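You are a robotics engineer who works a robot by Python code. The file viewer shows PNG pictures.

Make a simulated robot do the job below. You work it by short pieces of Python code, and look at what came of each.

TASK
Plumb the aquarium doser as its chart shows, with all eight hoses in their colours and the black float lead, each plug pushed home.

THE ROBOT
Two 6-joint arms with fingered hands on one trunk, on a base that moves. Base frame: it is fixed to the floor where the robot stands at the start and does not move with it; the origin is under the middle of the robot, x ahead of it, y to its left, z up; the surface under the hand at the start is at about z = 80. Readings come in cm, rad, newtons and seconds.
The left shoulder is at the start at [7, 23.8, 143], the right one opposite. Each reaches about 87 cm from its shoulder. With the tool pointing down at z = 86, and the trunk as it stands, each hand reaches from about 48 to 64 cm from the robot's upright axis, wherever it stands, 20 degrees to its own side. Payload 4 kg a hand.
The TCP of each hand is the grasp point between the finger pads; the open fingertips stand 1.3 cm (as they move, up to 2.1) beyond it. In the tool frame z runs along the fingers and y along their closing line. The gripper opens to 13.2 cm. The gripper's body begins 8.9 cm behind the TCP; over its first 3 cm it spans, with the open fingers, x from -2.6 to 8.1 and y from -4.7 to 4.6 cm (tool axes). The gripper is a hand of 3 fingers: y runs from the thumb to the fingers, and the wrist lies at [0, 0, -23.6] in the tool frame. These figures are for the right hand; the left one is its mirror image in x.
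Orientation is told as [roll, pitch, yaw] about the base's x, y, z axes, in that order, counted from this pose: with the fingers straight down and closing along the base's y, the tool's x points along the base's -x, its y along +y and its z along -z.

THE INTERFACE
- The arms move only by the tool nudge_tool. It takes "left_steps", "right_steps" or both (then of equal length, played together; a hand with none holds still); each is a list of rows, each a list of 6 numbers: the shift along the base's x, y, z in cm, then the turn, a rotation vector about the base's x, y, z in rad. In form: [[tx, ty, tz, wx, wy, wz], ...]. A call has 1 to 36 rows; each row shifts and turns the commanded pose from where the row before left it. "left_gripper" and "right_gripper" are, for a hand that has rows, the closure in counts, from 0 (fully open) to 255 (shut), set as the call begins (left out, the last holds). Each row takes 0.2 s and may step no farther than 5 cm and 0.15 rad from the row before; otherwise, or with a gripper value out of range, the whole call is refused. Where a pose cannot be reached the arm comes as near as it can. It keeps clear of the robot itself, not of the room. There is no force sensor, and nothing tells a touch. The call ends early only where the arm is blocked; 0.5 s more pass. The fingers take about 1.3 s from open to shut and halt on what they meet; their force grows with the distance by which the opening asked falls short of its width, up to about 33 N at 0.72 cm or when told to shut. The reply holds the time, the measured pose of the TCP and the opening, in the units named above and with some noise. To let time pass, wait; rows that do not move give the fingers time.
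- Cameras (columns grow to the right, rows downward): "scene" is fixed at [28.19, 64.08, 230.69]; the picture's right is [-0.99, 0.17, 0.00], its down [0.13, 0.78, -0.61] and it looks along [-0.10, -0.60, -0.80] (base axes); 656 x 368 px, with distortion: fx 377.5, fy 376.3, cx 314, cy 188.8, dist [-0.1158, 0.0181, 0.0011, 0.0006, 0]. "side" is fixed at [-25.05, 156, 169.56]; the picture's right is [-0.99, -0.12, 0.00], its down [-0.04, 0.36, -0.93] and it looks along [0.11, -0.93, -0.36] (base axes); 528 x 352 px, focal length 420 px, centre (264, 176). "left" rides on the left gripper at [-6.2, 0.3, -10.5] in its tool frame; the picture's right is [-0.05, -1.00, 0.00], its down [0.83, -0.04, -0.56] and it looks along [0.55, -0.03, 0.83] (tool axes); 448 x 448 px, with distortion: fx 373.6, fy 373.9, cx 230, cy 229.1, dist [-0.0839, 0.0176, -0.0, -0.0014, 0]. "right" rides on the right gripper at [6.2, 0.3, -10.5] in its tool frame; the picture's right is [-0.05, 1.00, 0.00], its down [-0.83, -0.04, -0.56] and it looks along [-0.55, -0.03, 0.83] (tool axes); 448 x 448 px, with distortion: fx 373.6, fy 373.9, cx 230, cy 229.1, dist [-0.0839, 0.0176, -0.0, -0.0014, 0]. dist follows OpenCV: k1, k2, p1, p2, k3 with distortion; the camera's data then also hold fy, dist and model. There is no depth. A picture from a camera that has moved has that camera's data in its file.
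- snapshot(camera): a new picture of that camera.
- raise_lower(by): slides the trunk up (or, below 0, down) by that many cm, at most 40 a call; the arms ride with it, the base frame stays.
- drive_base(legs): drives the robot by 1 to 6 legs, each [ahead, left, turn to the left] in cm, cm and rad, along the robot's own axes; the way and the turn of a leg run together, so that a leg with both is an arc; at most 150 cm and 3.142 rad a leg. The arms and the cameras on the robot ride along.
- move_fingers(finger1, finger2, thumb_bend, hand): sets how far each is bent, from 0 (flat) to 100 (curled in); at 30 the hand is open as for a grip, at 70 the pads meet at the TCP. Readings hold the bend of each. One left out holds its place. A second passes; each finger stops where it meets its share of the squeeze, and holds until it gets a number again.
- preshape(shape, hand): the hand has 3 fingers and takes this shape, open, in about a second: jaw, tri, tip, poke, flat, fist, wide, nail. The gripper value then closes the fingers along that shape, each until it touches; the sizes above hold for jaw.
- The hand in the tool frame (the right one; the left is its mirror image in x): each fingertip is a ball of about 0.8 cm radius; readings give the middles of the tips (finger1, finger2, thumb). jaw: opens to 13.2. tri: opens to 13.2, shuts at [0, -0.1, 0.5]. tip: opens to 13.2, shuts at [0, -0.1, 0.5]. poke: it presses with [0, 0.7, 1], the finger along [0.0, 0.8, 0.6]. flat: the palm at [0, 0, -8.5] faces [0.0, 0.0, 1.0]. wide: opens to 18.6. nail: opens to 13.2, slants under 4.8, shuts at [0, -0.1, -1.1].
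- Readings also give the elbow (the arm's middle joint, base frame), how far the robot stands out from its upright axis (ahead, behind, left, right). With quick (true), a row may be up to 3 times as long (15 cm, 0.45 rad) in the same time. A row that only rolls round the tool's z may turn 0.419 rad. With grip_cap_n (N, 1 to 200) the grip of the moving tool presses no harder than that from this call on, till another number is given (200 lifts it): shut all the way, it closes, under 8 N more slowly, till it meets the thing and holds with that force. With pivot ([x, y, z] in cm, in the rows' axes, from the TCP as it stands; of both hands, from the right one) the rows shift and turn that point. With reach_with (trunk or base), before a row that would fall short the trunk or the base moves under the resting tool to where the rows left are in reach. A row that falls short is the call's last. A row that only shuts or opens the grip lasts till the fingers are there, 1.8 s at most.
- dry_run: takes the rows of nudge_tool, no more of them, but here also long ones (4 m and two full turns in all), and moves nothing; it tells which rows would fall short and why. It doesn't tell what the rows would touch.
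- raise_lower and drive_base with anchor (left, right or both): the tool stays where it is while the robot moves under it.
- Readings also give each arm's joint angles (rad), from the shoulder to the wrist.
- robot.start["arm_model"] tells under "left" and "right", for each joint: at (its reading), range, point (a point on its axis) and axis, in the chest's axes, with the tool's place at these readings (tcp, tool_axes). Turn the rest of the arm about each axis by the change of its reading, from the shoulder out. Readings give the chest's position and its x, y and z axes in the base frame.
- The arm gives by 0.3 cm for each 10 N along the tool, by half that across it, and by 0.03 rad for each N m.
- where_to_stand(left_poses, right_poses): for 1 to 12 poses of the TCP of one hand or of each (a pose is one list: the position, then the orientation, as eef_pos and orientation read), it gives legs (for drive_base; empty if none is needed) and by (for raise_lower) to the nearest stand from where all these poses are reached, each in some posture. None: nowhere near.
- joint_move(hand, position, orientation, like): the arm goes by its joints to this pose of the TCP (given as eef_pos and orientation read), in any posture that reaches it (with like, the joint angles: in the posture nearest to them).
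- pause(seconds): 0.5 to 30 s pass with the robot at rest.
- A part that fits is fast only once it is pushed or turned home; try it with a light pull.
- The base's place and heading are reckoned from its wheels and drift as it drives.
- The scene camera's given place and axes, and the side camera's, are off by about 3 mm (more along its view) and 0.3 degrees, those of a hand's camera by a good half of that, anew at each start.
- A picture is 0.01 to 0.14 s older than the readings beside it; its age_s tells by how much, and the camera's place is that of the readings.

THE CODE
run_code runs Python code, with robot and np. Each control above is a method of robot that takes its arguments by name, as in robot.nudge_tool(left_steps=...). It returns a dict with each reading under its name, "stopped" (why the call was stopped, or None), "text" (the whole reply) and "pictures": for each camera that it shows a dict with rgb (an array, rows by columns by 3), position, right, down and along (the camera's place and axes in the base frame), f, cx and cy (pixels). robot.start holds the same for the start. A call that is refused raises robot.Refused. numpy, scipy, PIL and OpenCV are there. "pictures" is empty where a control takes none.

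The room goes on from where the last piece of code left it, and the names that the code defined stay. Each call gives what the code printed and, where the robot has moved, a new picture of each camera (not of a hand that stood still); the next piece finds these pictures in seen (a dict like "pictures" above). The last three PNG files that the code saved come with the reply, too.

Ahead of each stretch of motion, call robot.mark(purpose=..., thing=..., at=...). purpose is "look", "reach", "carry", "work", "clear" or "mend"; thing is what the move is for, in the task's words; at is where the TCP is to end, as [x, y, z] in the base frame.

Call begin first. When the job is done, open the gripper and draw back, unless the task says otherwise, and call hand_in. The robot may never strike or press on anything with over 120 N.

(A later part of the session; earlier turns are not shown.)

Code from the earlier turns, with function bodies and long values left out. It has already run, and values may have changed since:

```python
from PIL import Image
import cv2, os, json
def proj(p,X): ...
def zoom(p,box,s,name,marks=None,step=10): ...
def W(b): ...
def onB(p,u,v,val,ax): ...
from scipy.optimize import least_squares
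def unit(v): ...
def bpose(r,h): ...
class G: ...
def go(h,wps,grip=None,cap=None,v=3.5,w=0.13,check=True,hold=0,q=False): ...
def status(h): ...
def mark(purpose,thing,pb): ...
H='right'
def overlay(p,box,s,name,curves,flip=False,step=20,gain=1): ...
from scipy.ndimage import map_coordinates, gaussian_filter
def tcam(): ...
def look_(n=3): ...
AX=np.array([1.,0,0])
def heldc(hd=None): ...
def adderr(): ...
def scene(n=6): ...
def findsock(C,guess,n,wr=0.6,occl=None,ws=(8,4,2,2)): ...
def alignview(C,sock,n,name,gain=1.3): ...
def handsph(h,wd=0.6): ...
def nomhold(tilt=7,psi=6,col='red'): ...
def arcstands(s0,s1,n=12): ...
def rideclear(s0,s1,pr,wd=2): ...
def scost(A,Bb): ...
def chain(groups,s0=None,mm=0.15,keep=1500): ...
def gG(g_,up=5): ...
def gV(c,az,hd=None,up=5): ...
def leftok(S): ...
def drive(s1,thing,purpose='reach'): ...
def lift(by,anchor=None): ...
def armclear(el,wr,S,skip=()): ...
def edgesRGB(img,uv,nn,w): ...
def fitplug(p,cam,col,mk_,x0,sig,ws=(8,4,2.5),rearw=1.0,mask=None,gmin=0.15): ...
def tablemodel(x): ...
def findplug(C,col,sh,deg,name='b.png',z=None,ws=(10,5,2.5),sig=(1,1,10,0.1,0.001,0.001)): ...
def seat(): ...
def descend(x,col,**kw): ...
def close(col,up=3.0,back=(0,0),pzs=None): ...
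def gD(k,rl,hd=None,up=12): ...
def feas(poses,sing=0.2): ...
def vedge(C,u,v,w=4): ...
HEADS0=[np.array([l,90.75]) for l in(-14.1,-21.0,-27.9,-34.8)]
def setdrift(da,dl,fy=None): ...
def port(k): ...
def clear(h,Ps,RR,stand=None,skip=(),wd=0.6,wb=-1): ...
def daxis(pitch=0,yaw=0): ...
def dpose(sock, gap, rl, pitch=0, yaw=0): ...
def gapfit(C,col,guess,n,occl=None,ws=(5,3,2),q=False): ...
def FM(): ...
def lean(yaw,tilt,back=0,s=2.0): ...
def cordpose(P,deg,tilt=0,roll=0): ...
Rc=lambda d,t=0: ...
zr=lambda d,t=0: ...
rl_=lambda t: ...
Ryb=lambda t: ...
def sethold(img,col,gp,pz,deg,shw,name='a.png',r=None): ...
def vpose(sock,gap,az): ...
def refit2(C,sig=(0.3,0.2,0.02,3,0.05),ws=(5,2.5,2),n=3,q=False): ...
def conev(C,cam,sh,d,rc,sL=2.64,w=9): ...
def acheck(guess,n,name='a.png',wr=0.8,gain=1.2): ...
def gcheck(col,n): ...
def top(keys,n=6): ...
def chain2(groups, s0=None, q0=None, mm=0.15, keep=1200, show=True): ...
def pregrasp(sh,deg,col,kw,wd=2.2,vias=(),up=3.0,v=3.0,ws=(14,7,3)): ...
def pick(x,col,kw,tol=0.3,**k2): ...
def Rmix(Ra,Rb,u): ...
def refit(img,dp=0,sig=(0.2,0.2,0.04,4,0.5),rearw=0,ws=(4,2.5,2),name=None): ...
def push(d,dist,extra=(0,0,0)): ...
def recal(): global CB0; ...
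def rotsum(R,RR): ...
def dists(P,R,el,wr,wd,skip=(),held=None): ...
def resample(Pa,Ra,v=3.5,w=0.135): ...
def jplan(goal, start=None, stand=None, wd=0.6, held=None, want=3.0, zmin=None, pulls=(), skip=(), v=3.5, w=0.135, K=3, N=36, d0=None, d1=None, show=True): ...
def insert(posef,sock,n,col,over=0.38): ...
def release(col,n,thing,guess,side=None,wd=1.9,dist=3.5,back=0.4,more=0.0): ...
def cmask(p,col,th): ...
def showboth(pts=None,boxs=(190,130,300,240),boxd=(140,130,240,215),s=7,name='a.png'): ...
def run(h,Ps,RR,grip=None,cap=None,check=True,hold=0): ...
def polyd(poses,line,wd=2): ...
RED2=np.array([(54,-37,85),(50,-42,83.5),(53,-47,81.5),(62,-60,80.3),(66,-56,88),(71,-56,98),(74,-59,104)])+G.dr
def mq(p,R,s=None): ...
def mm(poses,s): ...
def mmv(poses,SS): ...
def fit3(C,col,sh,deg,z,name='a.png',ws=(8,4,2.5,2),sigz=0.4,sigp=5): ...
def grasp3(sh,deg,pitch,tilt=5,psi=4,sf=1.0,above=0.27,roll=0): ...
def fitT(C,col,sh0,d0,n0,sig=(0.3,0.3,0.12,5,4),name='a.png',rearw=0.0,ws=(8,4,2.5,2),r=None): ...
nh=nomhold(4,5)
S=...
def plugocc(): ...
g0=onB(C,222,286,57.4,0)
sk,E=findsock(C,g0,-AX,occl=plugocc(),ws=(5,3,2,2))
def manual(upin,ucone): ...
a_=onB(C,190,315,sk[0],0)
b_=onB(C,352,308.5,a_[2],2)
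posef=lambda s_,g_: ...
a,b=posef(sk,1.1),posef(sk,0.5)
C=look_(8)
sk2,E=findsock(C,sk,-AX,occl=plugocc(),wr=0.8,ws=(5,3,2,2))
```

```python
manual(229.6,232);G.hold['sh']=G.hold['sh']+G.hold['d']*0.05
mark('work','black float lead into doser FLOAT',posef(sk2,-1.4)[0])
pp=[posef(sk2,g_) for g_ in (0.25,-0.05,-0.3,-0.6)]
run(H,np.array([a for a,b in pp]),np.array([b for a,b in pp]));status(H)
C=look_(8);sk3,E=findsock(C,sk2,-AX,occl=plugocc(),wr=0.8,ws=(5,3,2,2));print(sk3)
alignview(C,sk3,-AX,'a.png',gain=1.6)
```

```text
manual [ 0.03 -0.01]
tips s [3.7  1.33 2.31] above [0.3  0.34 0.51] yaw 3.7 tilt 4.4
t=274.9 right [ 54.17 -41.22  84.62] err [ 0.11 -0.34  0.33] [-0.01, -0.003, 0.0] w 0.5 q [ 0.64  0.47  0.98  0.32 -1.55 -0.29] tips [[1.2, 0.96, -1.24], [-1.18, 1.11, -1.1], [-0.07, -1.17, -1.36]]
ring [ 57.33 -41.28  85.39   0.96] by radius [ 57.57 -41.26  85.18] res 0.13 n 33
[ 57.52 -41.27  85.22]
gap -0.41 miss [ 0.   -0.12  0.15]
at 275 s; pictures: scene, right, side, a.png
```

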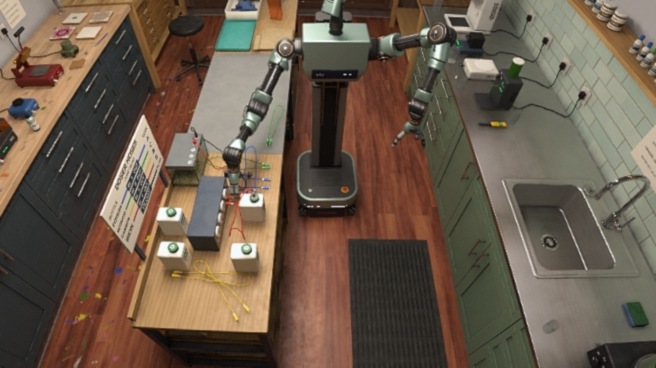

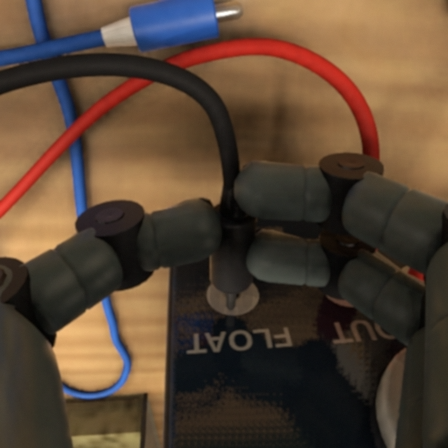

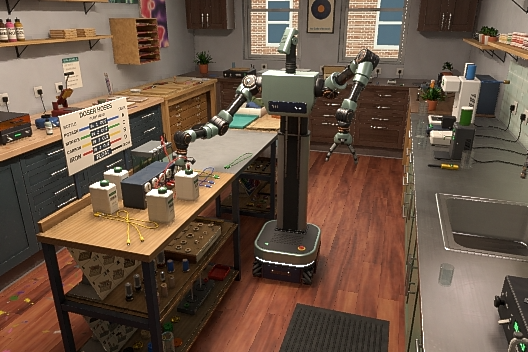

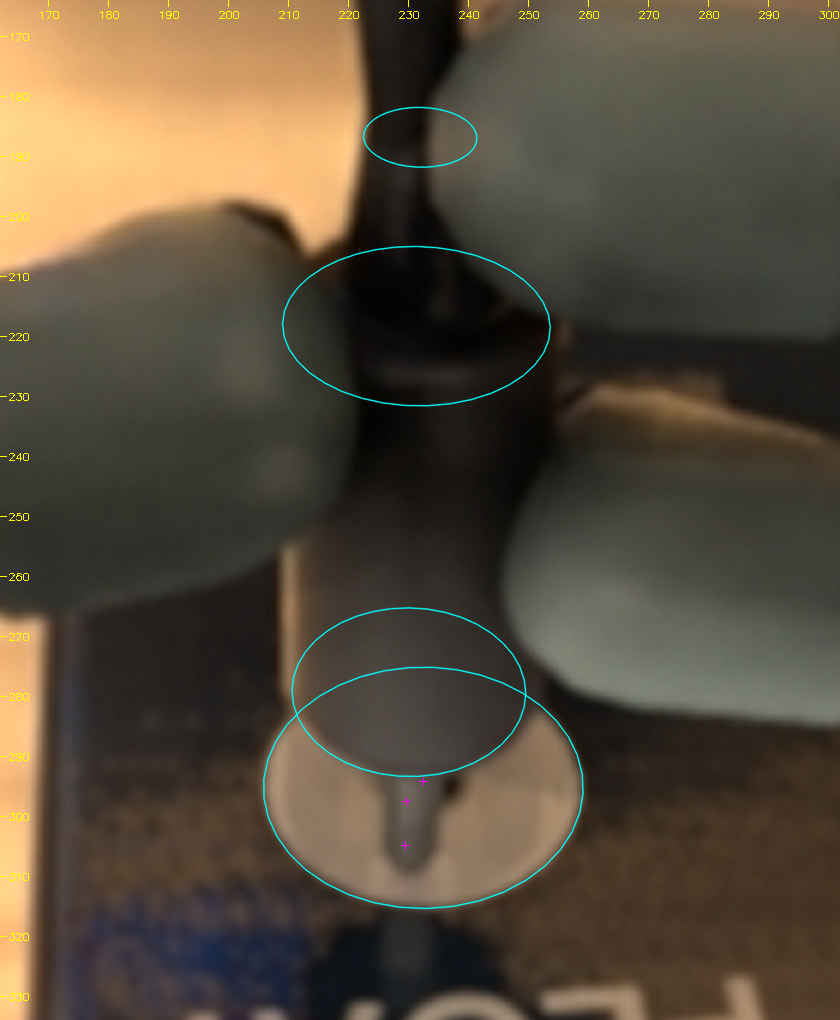

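```python
cam=tcam();hd=G.hold;k=0.94
hd['sh']=cam['position']+(hd['sh']-cam['position'])*k;hd['r']=0.695;seat()
sk3=sk2+[0.05,0.08,-0.04]
alignview(C,sk3,-AX,'b.png',gain=1.6)
b=posef(sk3,0.35);p,R=G.cmd[H];print(b[0]-p)
run(H,np.array([p+[-0.25,0,-0.2],b[0]]),np.array([R,b[1]]));status(H)
C=look_(8);sk4,E=findsock(C,sk3,-AX,occl=plugocc(),wr=0.5,ws=(5,3,2,2));print(sk4)
alignview(C,sk4,-AX,'a.png',gain=2.2)
```

```text
tips s [3.19 0.82 1.8 ] above [-0.25 -0.21 -0.03] yaw 3.7 tilt 4.4
gap 0.01 miss [ 0.   -0.15  0.58]
[-0.34  0.15 -0.58]
t=275.8 right [ 53.87 -41.17  83.99] err [ 0.14 -0.45  0.29] [-0.01, -0.003, 0.0] w 0.49 q [ 0.64  0.46  0.97  0.31 -1.54 -0.28] tips [[1.2, 0.96, -1.24], [-1.18, 1.11, -1.1], [-0.07, -1.17, -1.36]]
ring [ 57.38 -41.23  85.21   0.98] by radius [ 57.37 -41.24  85.22] res 0.11 n 38
[ 57.37 -41.23  85.21]
gap 0.34 miss [ 0.   -0.07  0.12]
at 276 s; pictures: scene, right, side, b.png, a.png
```

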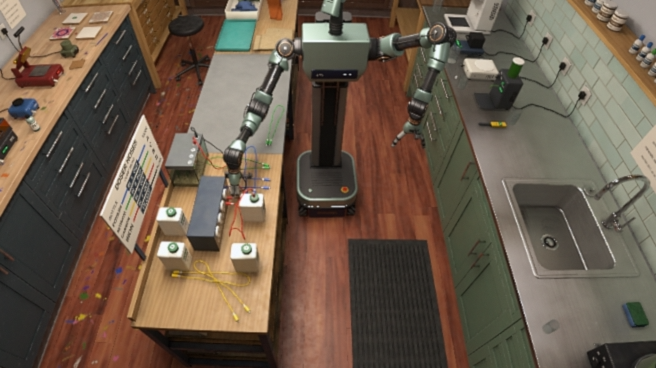

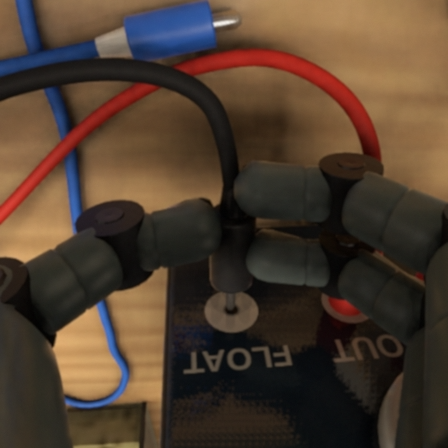

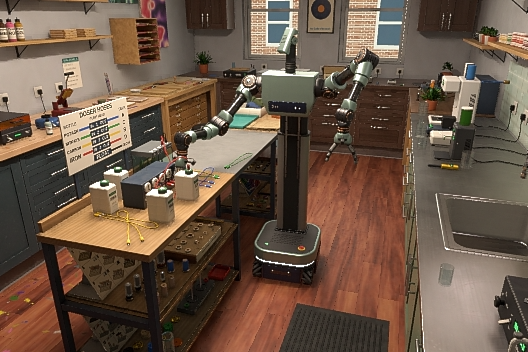

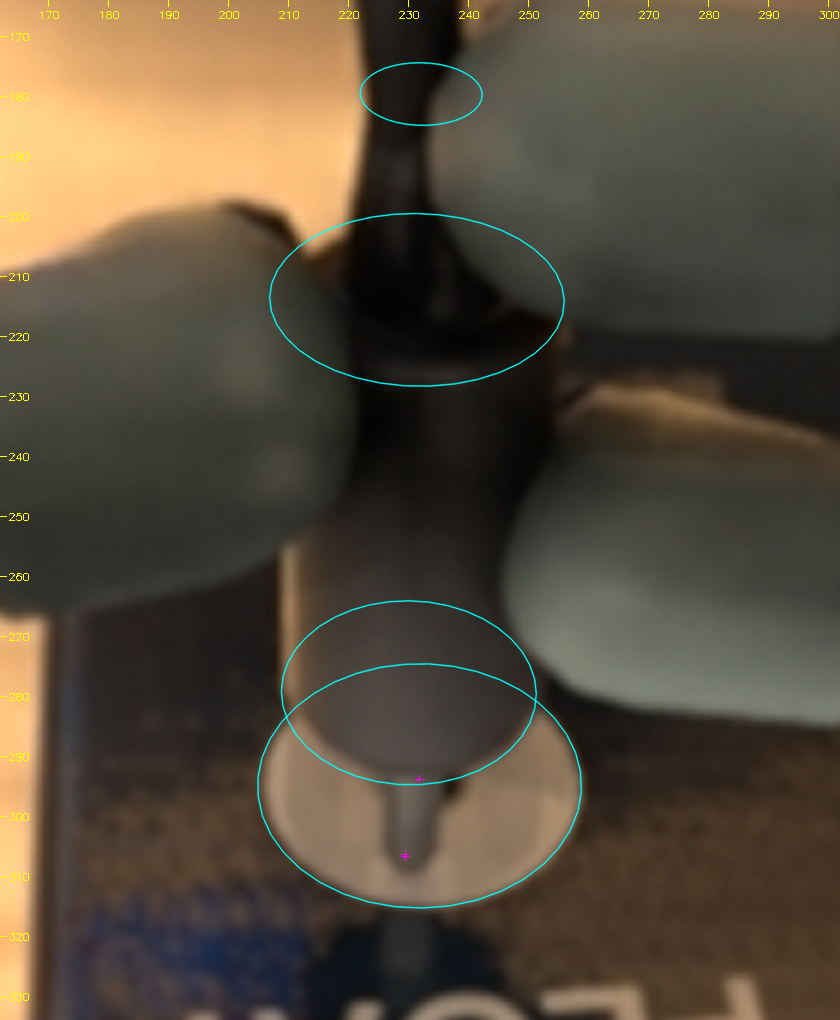

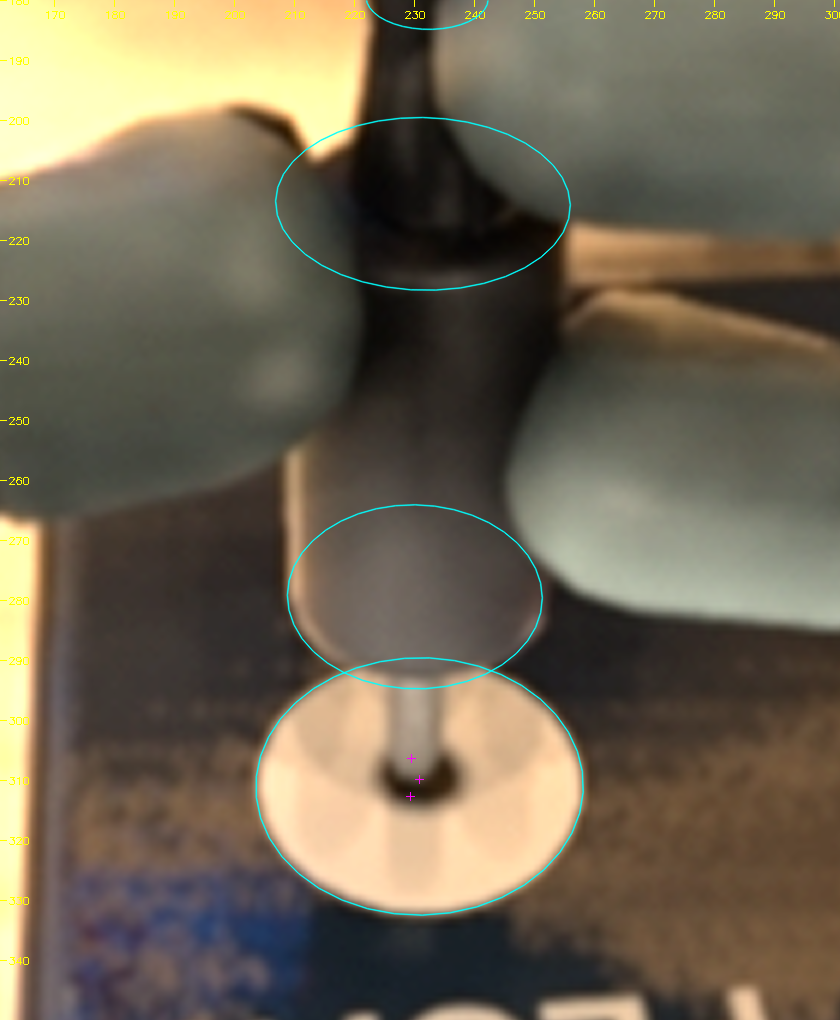

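```python
pp=[posef(sk4,g_) for g_ in (0.2,-0.05,-0.3,-0.6)]
run(H,np.array([a for a,b in pp]),np.array([b for a,b in pp]));status(H)
C=look_(8);sk5,E=findsock(C,sk4,-AX,occl=plugocc(),wr=0.4,ws=(5,3,2,2));print(sk5)
alignview(C,sk5,-AX,'a.png',gain=2.2)
```

```text
t=277.1 right [ 54.52 -41.06  83.86] err [-0.15 -0.38  0.28] [-0.006, -0.004, 0.001] w 0.52 q [ 0.65  0.47  0.93  0.31 -1.52 -0.3 ] tips [[1.2, 0.96, -1.24], [-1.18, 1.11, -1.1], [-0.07, -1.17, -1.36]]
ring [ 57.37 -41.24  85.38   0.95] by radius [ 57.64 -41.22  85.15] res 0.16 n 34
[ 57.48 -41.23  85.29]
gap -0.49 miss [ 0.   -0.   -0.08]
at 277 s; pictures: scene, right, side, a.png
```

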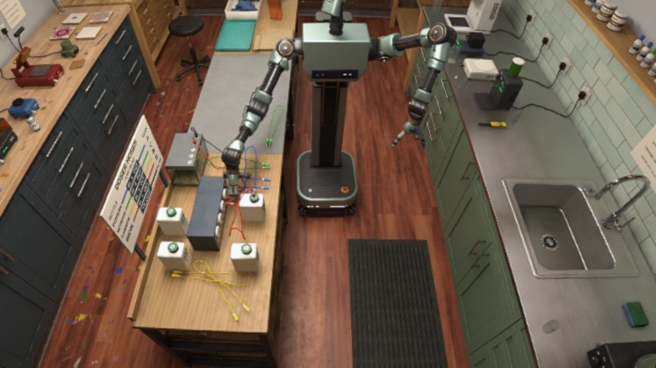

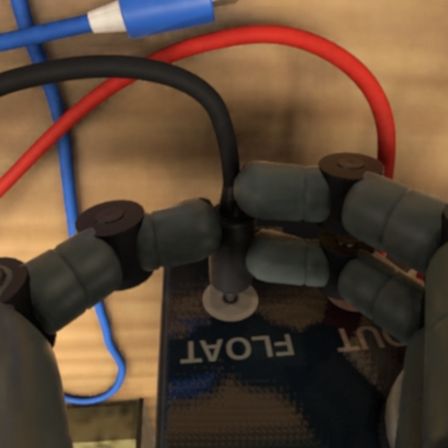

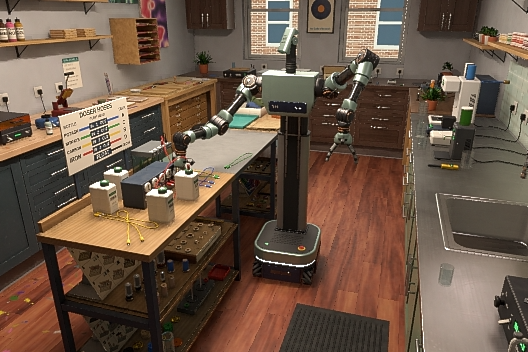

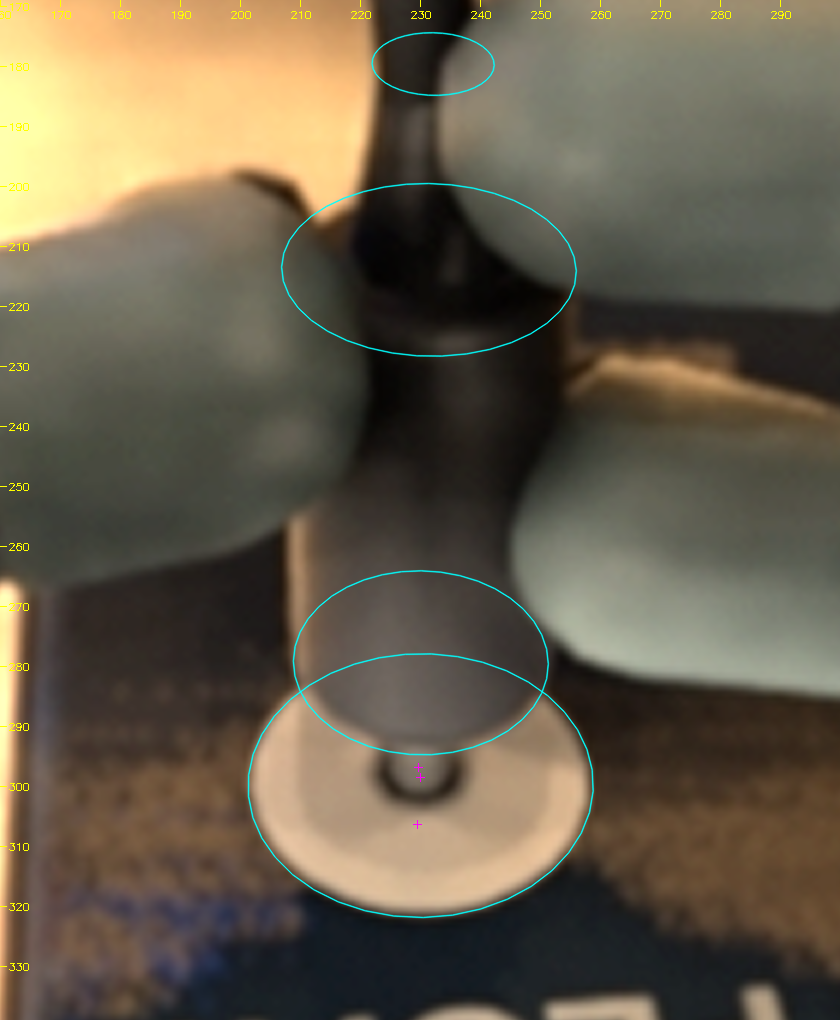

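```python
push(daxis(),0.89+0.38,[0,0,0.03])
C=look_(8)
x,y=gapfit(C,'black',sk5,-AX,occl=FM(),q=True);x,y=gapfit(C,'black',x[:3],-AX,occl=FM())
alignview(C,x[:3],-AX,'a.png',gain=2.2)
```

```text
t=278.3 right [ 55.4  -41.08  83.82] err [-0.55 -0.38  0.21] [-0.007, 0.002, 0.0] w 0.52 q [ 0.67  0.48  0.9   0.33 -1.5  -0.32] tips [[1.2, 0.96, -1.24], [-1.17, 1.05, -1.04], [-0.04, -1.24, -1.19]]
ring [ 57.48 -40.98  85.28   1.  ] gap -0.110 lat 0.122 r 0.663 yaw 5.7 rms 1.07
gap -1.76 miss [ 0.   -0.26 -0.03]
at 278 s; pictures: scene, right, side, a.png
```

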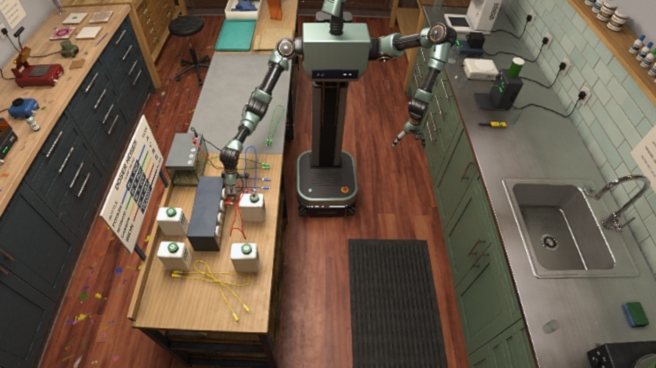

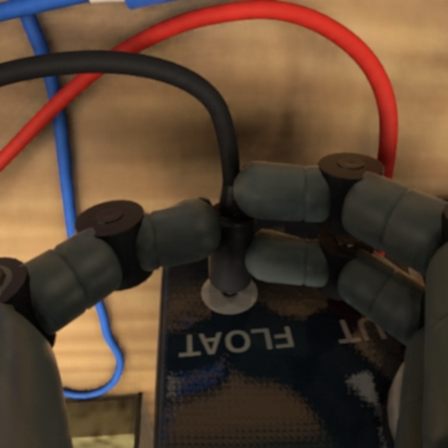

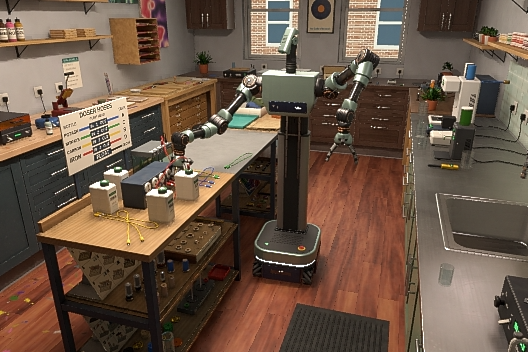

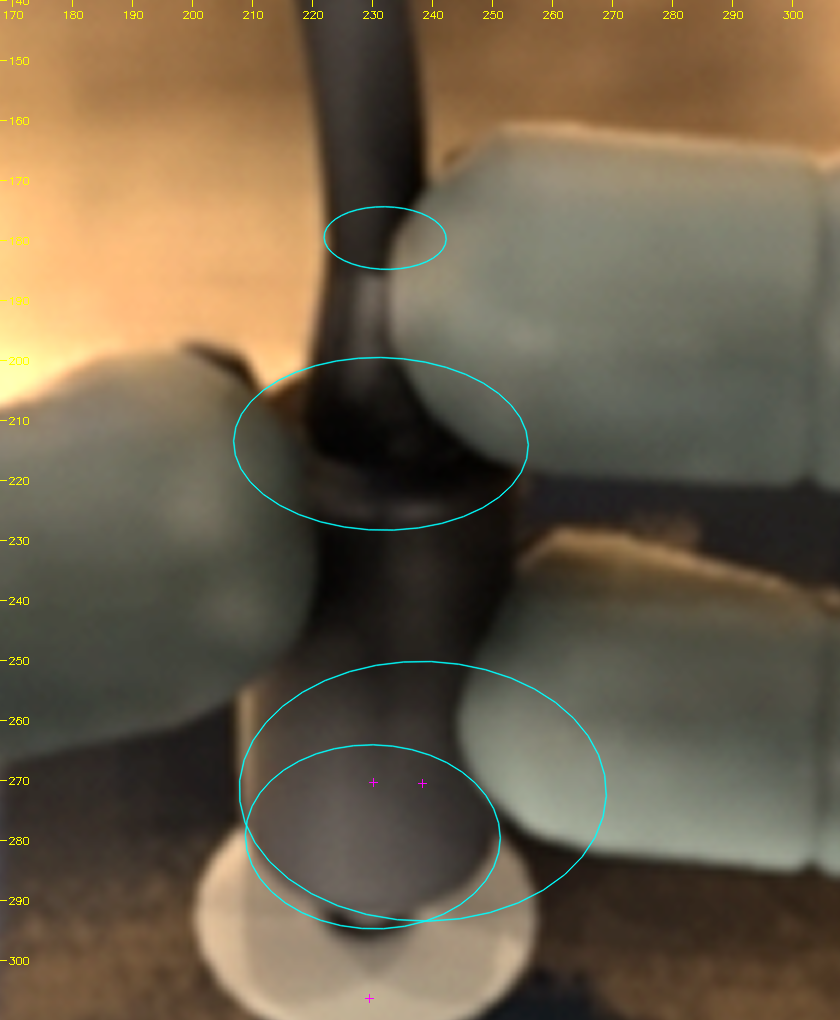

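```python
print(HEADS0,G.dr)
for rl in (-6,-15,-25,-32,-40,-48):
    b=dpose(sk5,-1.38,rl);print(rl,mq(*b),clear(H,[b[0]],[b[1]],skip=('rD','pD')),polyd([b],RED2,0.6))
b=G.cmd[H];print(clear(H,[b[0]+[-0.55,-0.38,0.2]],[b[1]],skip=('rD','pD')))
S2=scene(8);Image.fromarray(np.hstack([zoom(S,(180,165,250,255),8,None),zoom(S2,(180,165,250,255),8,None)])).save('a.png')
```

```text
[array([-14.1 ,  90.75]), array([-21.  ,  90.75]), array([-27.9 ,  90.75]), array([-34.8 ,  90.75])] [-0.9 -0.6  0. ]
-6 ([0.59, 0.52, 1.03, 0.38, -1.54, -0.29], 0.39) {'doser': (-0.1, 0, 1), 'table': (3.9, 0, 14), 'heads': (-0.94, 0, 9)} [0.1]
-15 ([0.44, 0.58, 1.21, 0.49, -1.41, -0.22], 0.57) {'doser': (-0.1, 0, 1), 'table': (3.6, 0, 16), 'heads': (-0.93, 0, 9)} [0.4]
-25 ([0.28, 0.64, 1.35, 0.58, -1.21, -0.14], 0.71) {'doser': (-0.1, 0, 1), 'table': (3.0, 0, 16), 'heads': (-0.91, 0, 9)} [0.7]
-32 ([0.18, 0.67, 1.42, 0.61, -1.05, -0.09], 0.78) {'doser': (-0.1, 0, 1), 'table': (2.6, 0, 16), 'heads': (-0.66, 0, 9)} [0.9]
-40 ([0.08, 0.7, 1.47, 0.63, -0.86, -0.04], 0.83) {'doser': (-0.1, 0, 1), 'table': (2.2, 0, 16), 'heads': (0.04, 0, 9)} [1.]
-48 ([0.0, 0.72, 1.49, 0.62, -0.65, 0.0], 0.85) {'doser': (-0.1, 0, 1), 'table': (1.8, 0, 16), 'heads': (0.84, 0, 9)} [1.1]
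{'doser': (0.0, 0, 1), 'heads': (-0.77, 0, 9)}
at 278 s; pictures: a.png
```

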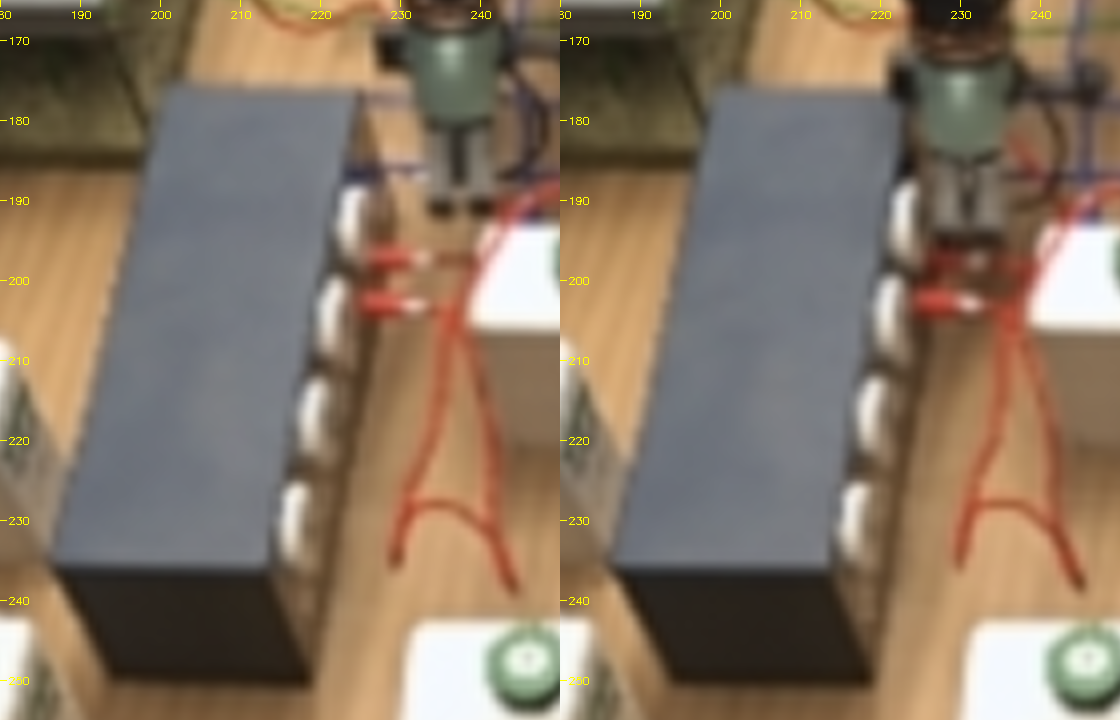

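```python
p,R=bpose(G.r,H);shw=p+R@G.hold['sh'];print(shw)
sk6=np.array([shw[0]+0.65,sk5[1]-0.03,85.27]);G.off=np.array([0.12,-0.36,0.28]);G.fy=0.0
mark('mend','black float lead into doser FLOAT',dpose(sk6,0.4,-47)[0])
pp=[dpose(sk6,g_,rl) for g_,rl in ((-0.6,-6),(-0.1,-6),(0.4,-8),(0.55,-15),(0.55,-22.5),(0.55,-30),(0.55,-37),(0.5,-43),(0.45,-47))]
run(H,np.array([a for a,b in pp]),np.array([b for a,b in pp]));status(H)
G.off=bpose(G.r,H)[0]-G.cmd[H][0]
C=look_(8);sk7,E=findsock(C,sk6,-AX,occl=plugocc(),wr=0.7,ws=(10,5,3,2));print(sk7)
alignview(C,sk7,-AX,'a.png',gain=2.0)
```

```text
[ 57.23 -41.35  85.2 ]
t=280.5 right [ 54.26 -40.09  84.39] err [ 0.17 -0.27  0.28] [-0.003, -0.004, -0.003] w 0.39 q [ 0.07  0.65  1.45  0.59 -0.72 -0.07] tips [[1.2, 0.8, -1.08], [-1.14, 1.05, -1.1], [-0.04, -1.24, -1.19]]
ring [ 57.88 -41.42  85.14   0.98] by radius [ 57.87 -41.43  85.15] res 0.15 n 42
[ 57.88 -41.43  85.15]
gap 0.40 miss [0.   0.25 0.12]
at 280 s; pictures: scene, right, side, a.png
```

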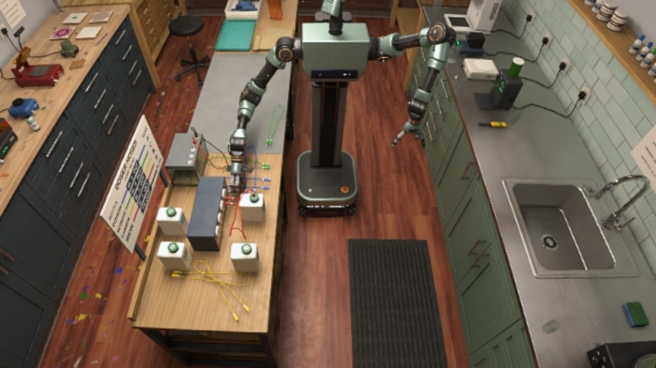

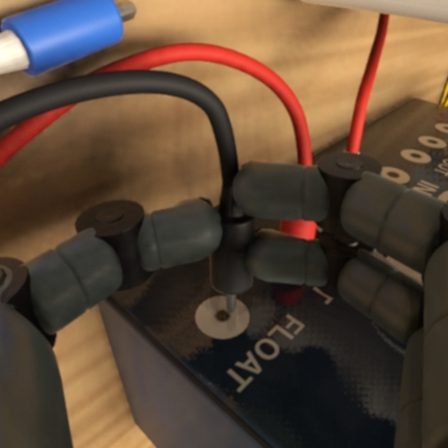

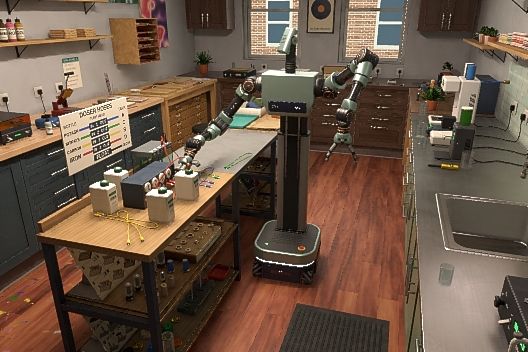

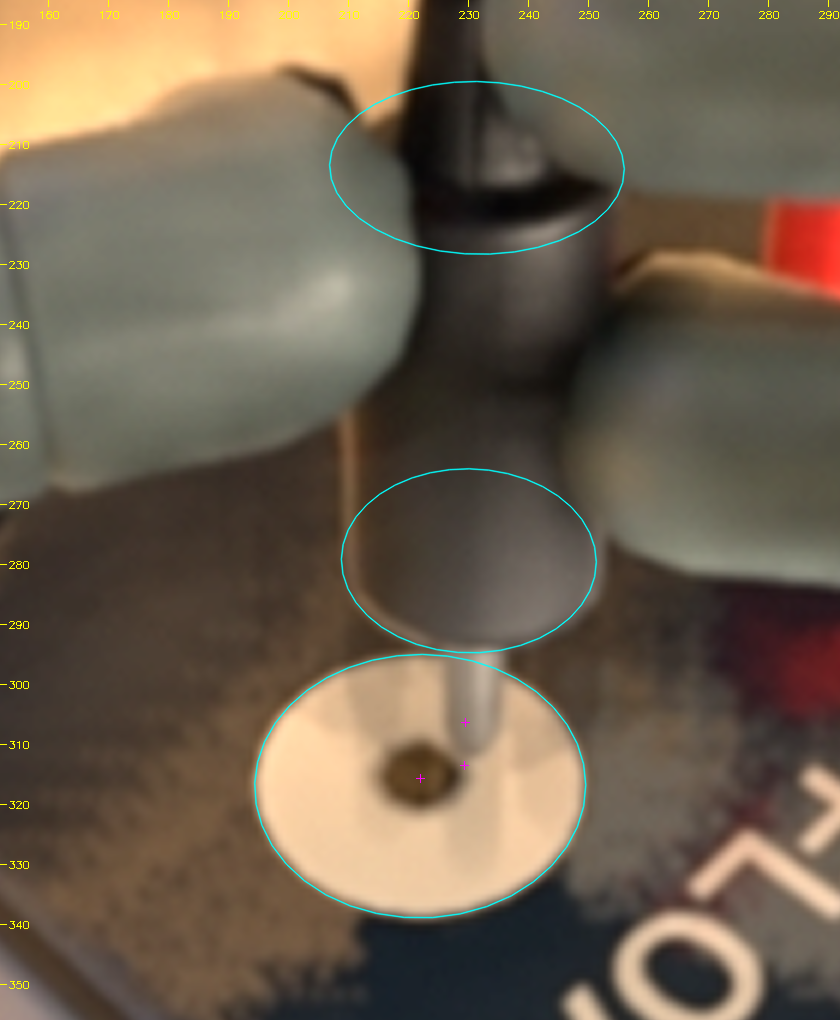

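```python
def pitchhold(deg,s=1.3):
    hd=dict(G.hold);c=hd['sh']-hd['d']*s;a=np.radians(deg);d=hd['d']*np.cos(a)+hd['n']*np.sin(a);hd['n']=hd['n']*np.cos(a)-hd['d']*np.sin(a);hd['d']=d;hd['sh']=c+d*s;G.hold=hd
pitchhold(3.0);manual(231,231.5)
posef=lambda s_,g_:dpose(s_,g_,-47)
print(clear(H,[posef(sk7,-1.38)[0]],[posef(sk7,-1.38)[1]],skip=('rD','pD')))
mark('work','black float lead into doser FLOAT',posef(sk7,-1.4)[0])
pp=[posef(sk7,g_) for g_ in (0.35,0.2,-0.05,-0.3,-0.6)]
run(H,np.array([a for a,b in pp]),np.array([b for a,b in pp]));status(H)
C=look_(8);sk8,E=findsock(C,sk7,-AX,occl=plugocc(),wr=0.4,ws=(8,4,2,2));print(sk8)
alignview(C,sk8,-AX,'a.png',gain=2.0)
```

```text
manual [0.03 0.01]
tips s [3.17 0.85 1.83] above [-0.31 -0.24 -0.18] yaw 2.9 tilt 1.4
{'doser': (-0.4, 0, 9), 'table': (1.7, 0, 16), 'heads': (0.94, 0, 9)}
t=281.8 right [ 54.8  -40.33  84.18] err [-0.22 -0.24  0.18] [-0.004, -0.004, -0.008] w 0.37 q [ 0.07  0.68  1.41  0.74 -0.69 -0.15] tips [[1.2, 0.8, -1.08], [-1.14, 1.05, -1.1], [-0.04, -1.24, -1.19]]
ring [ 57.88 -41.72  85.37   0.94] by radius [ 58.25 -41.46  85.13] res 0.17 n 35
[ 58.02 -41.62  85.28]
gap -0.45 miss [ 0.    0.19 -0.13]
at 282 s; pictures: scene, right, side, a.png
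```

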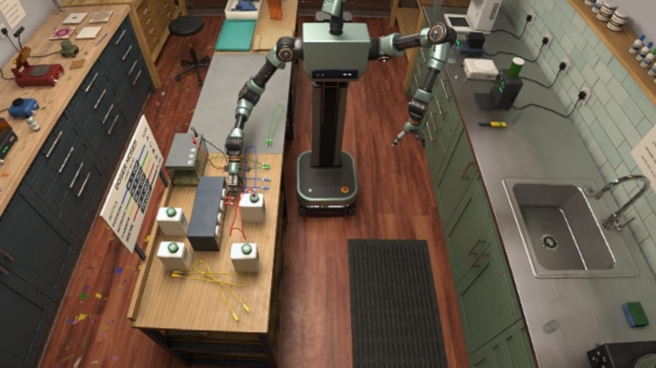

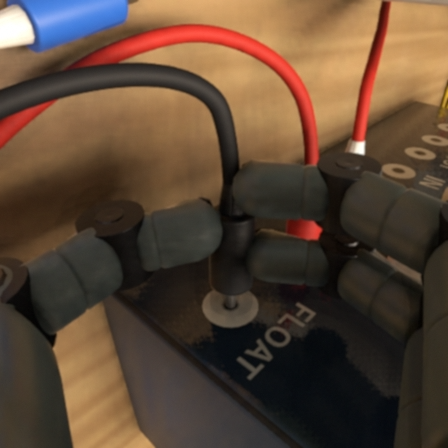

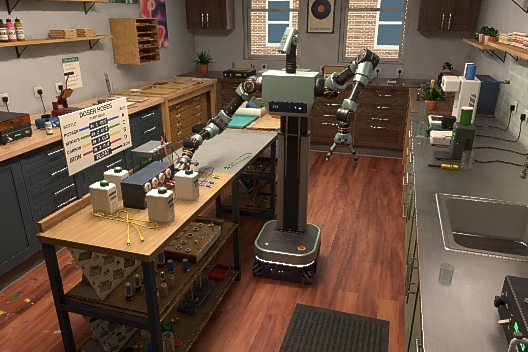

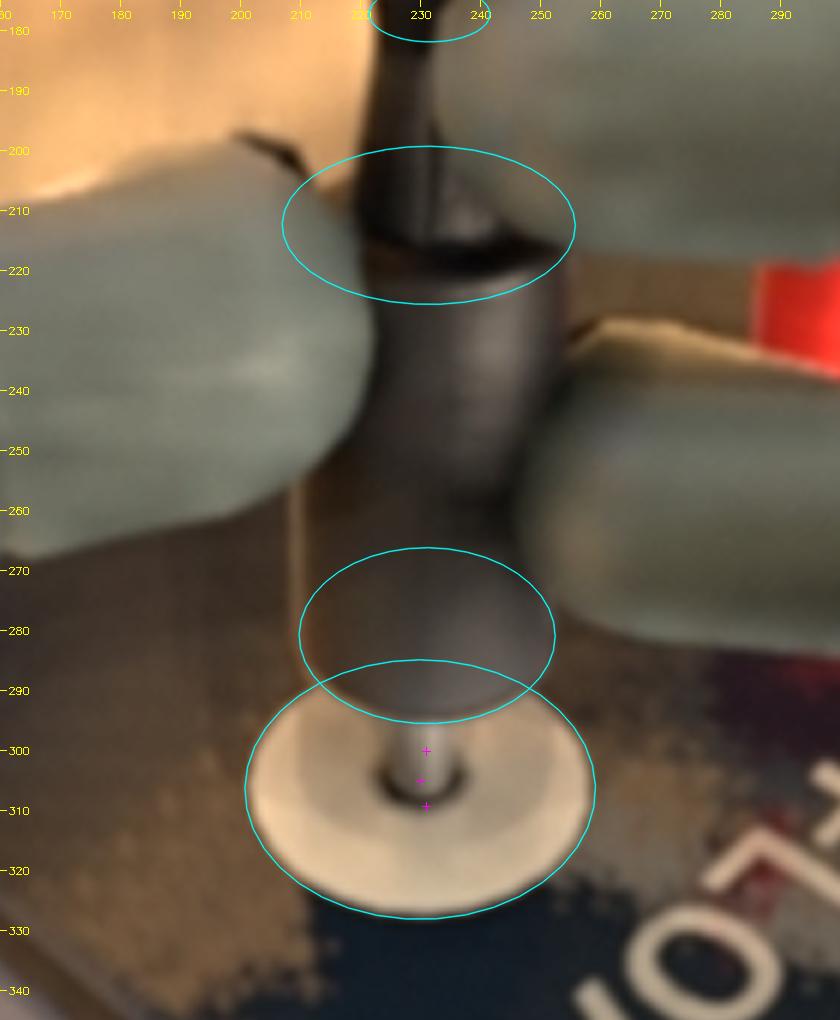

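```python
def shift(A,Bb,box):
    x0,y0,x1,y1=box;a=gaussian_filter(A['rgb'].astype(float),(0.7,0.7,0));b=gaussian_filter(Bb['rgb'].astype(float),(0.7,0.7,0));yy,xx=np.mgrid[y0:y1,x0:x1]
    f=lambda d:np.concatenate([(map_coordinates(b[...,c],[yy+d[1],xx+d[0]],order=3)*d[2]-a[y0:y1,x0:x1,c]).ravel() for c in range(3)])
    return np.round(least_squares(f,[0,0,1.0],diff_step=None,x_scale=[1,1,.1]).x[:2],2)
S3=scene(10)
for nm,bx in (('back right corner',(195,172,206,183)),('back left corner',(183,228,192,240)),('front left',(212,242,222,253)),('IRON bottle',(255,190,268,222))):
    print(nm,shift(S,S2,bx),shift(S2,S3,bx))
print(np.linalg.norm(proj(S,W([70,-43,94]))-proj(S,W([71,-43,94]))))
print(G.r['text'])
```

```text
back right corner [-0.12 -0.08] [0.06 0.06]
back left corner [0.09 0.13] [-0.1   0.03]
front left [ 0.14 -0.05] [-0.14  0.09]
IRON bottle [ 0.02 -0.04] [ 0.01 -0.  ]
2.071888979246921
t: 281.8
left_eef_pos: [-40.74, -53.11, 97.8]
left_orientation: [0.005, -0.024, 1.401]
left_gripper_width: 13.2
left_shape: jaw
left_bend: [30.0, 30.0, 30.0]
left_fingertips: [[-1.22, 7.41, 0.44], [1.13, 7.43, 0.42], [0.01, -7.46, 0.45]]
left_joint angles: [-0.651, 2.471, 0.0, 2.091, -1.154, 0.562, -0.946]
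left_elbow: [-51.49, -69.23, 147.31]
right_eef_pos: [46.79, -49.4, 84.18]
right_orientation: [0.819, -0.058, -0.169]
right_gripper_width: 0.37
right_shape: nail
right_bend: [74.0, 74.0, 90.0]
right_fingertips: [[1.2, 0.8, -1.08], [-1.14, 1.05, -1.1], [-0.04, -1.24, -1.19]]
right_joint angles: [0.072, 0.682, 0.0, 1.408, 0.737, -0.693, -0.154]
right_elbow: [33.12, -96.4, 104.39]
right joints allow a turn about the tool's z of: [3.142, -2.793]
trunk travel left (down, up): [-73.5, 20.5]
robot x, y, heading: [-12.49, -100.35, 1.407]
stands out: [62.4, 26.4, 51.5, 53.3]
chest position: [-12.53, -100.31, 129.01]
chest axes: [[0.1658, 0.9862, -0.0017], [-0.9862, 0.1658, -0.0015], [-0.0012, 0.0019, 1.0]]
at 282 s; pictures: none, as the robot has not moved
```

```python
def edgex(P,row,x0,x1):
    im=P['rgb'].astype(float);f=(im[row-1:row+2,x0:x1,2]-im[row-1:row+2,x0:x1,0]).mean(0);g=np.abs(np.diff(f))**2;return round(float((g*(np.arange(len(g))+x0+0.5)).sum()/g.sum()),2)
for row in (188,195,205,215,225):
    xc=int(round(np.interp(row,[177,236],[201,187])));print(row,[edgex(P,row,xc-4,xc+5) for P in (S,S2,S3)])
for nm,bx in (('head1',(211,224,222,237)),('head2',(213,211,224,224)),('head3',(215,199,224,211)),('in4',(222,200,235,206))):
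    print(nm,shift(S,S2,bx),shift(S,S3,bx))
Image.fromarray(np.hstack([zoom(P,(185,170,240,250),9,None) for P in (S,S2,S3)])).save('a.png')
```

```text
188 [197.26, 196.38, 196.57]
195 [195.69, 194.97, 195.12]
205 [193.26, 192.76, 192.83]
215 [190.85, 190.64, 190.68]
225 [188.53, 188.49, 188.38]
head1 [ 0.07 -0.14] [ 0.03 -0.17]
head2 [-0.28 -0.33] [-0.26 -0.22]
head3 [-0.4  -0.26] [-0.31 -0.29]
in4 [-0.08  0.26] [-0.19  0.23]
at 282 s; pictures: a.png
```

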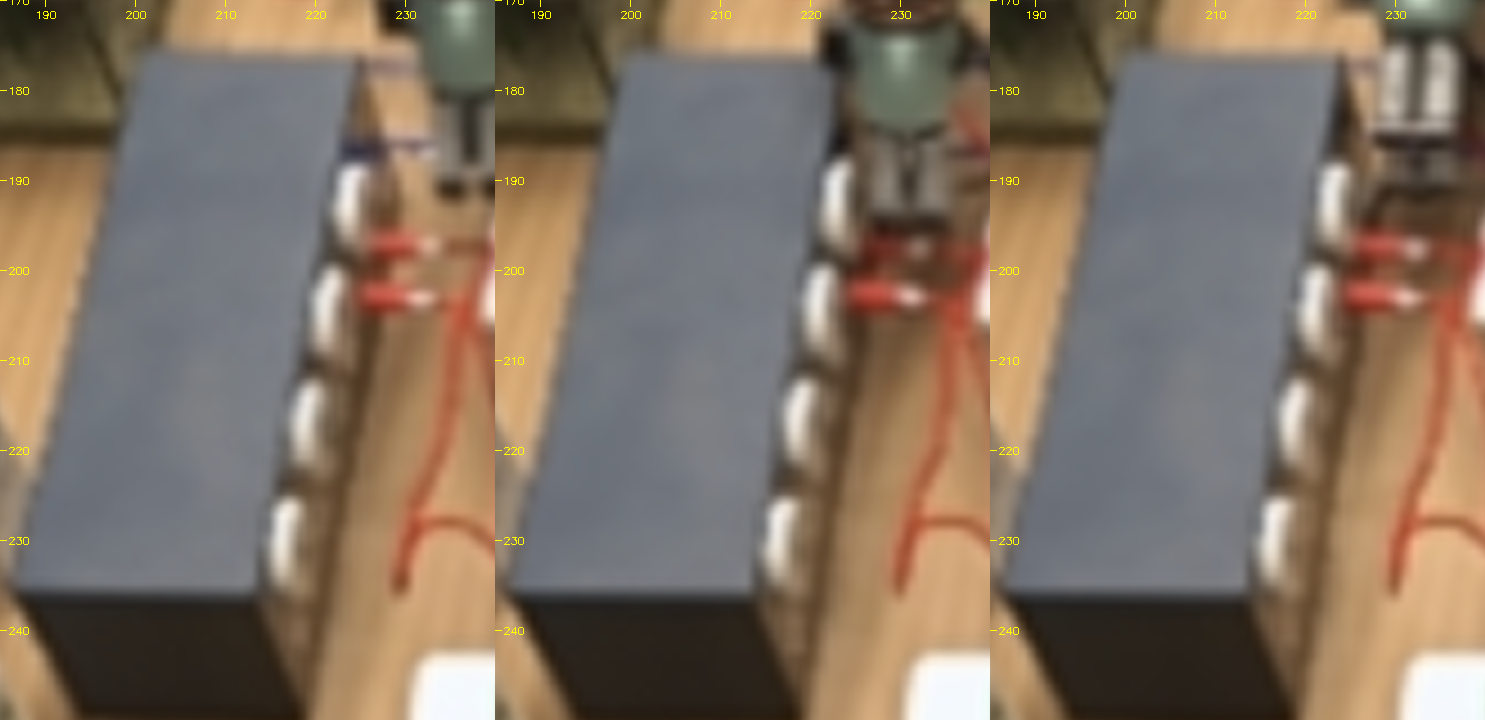

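```python
def ringv(C,name='a.png',gain=2.0):
    im=C['rgb'].astype(float).mean(2);sub=gaussian_filter(im,0.7)[255:345,190:275];m=sub>(np.percentile(sub,92)+np.percentile(sub,30))/2
    n,lab,st,ce=cv2.connectedComponentsWithStats(m.astype(np.uint8));i=1+st[1:,4].argmax();print('ring box u %d..%d bottom v %d'%(st[i,0]+190,st[i,0]+st[i,2]+190,st[i,1]+st[i,3]+255))
    overlay(C,np.array([160,170,300,340]),6,name,heldc(),gain=gain,step=10)
ringv(C,'b.png')
push(daxis(),0.45)
C=look_(8);ringv(C);S4=scene(8);print([edgex(P,188,194,203) for P in (S,S2,S3,S4)])
```

```text
ring box u 201..259 bottom v 328
t=282.7 right [ 55.28 -40.53  84.34] err [-0.19 -0.44  0.34] [-0.001, -0.005, -0.005] w 0.37 q [ 0.07  0.69  1.4   0.75 -0.69 -0.16] tips [[1.2, 0.8, -1.08], [-1.14, 1.05, -1.1], [-0.04, -1.24, -1.19]]
ring box u 201..260 bottom v 321
[197.26, 196.38, 196.57, 196.44]
at 283 s; pictures: scene, right, side, b.png, a.png
```

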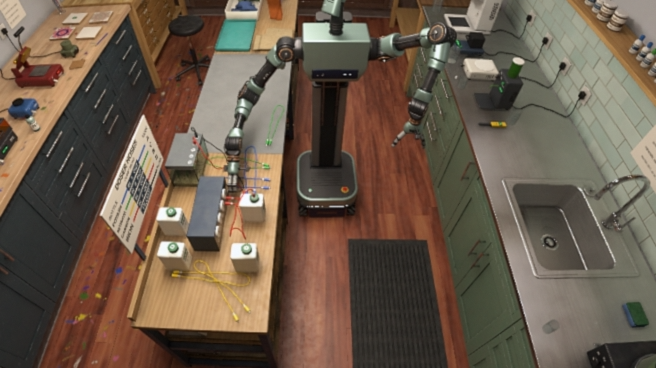

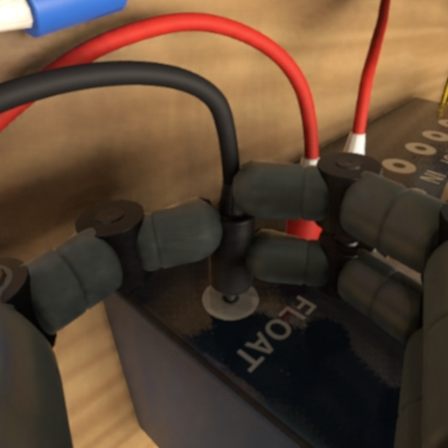

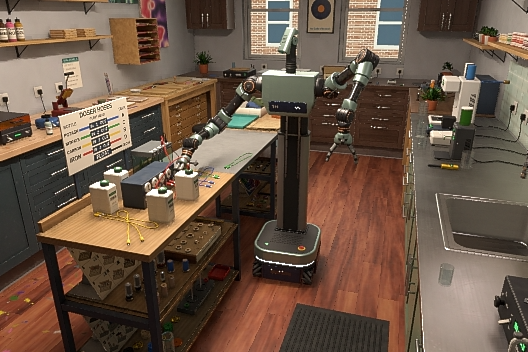

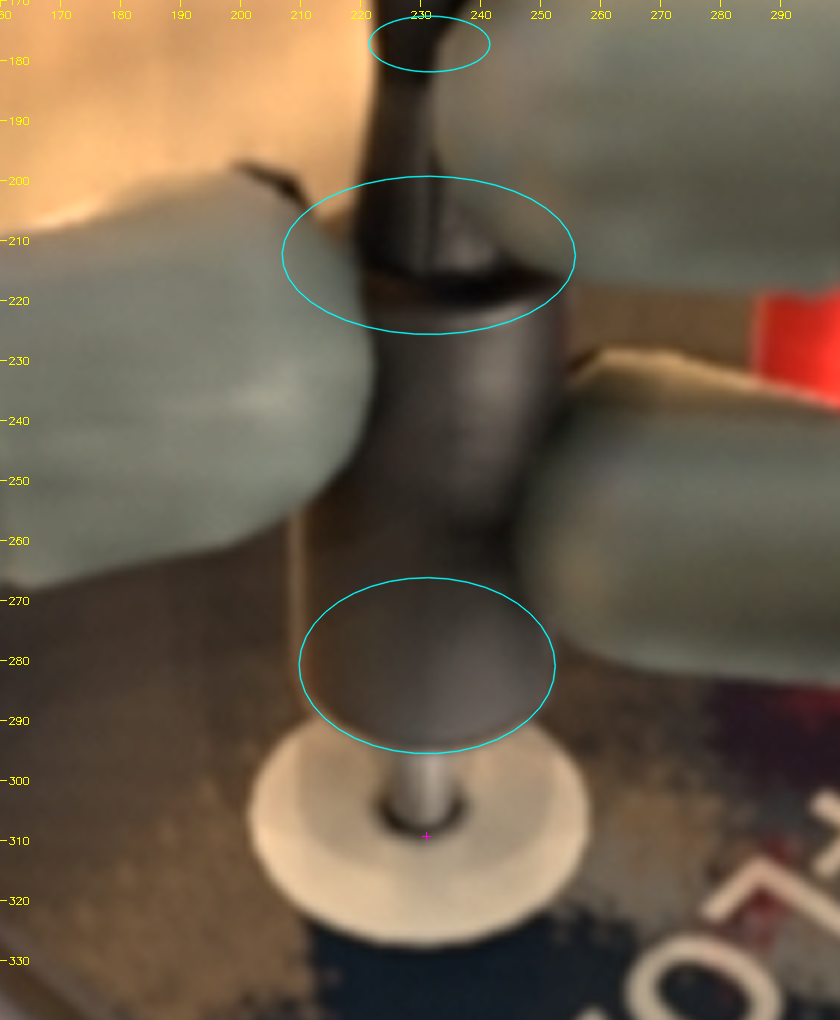

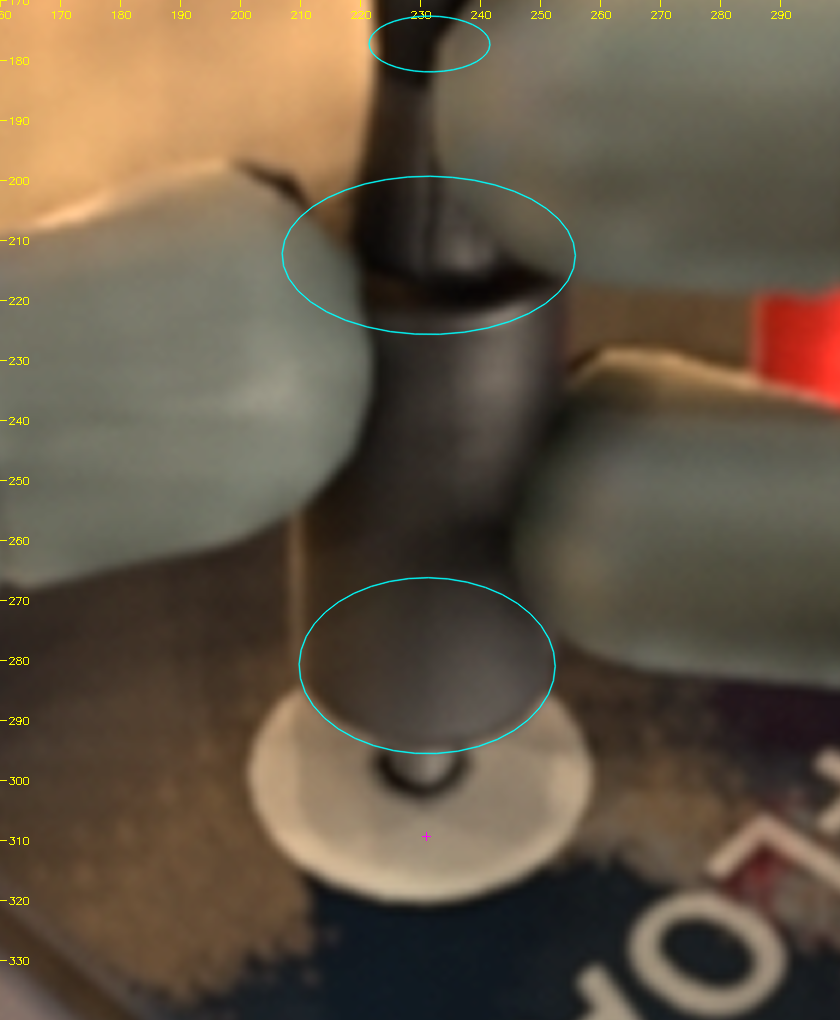

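```python
push(daxis(),0.85)
C=look_(8);ringv(C);S5=scene(8);print([edgex(P,188,194,203) for P in (S,S2,S3,S4,S5)])
```

```text
t=283.7 right [ 55.86 -40.49  84.38] err [-0.46 -0.39  0.38] [-0.001, -0.005, -0.007] w 0.38 q [ 0.08  0.7   1.38  0.78 -0.68 -0.19] tips [[1.2, 0.8, -1.08], [-1.14, 1.05, -1.1], [-0.04, -1.24, -1.19]]
ring box u 201..260 bottom v 321
[197.26, 196.38, 196.57, 196.44, 195.39]
at 284 s; pictures: scene, right, side, a.png
```

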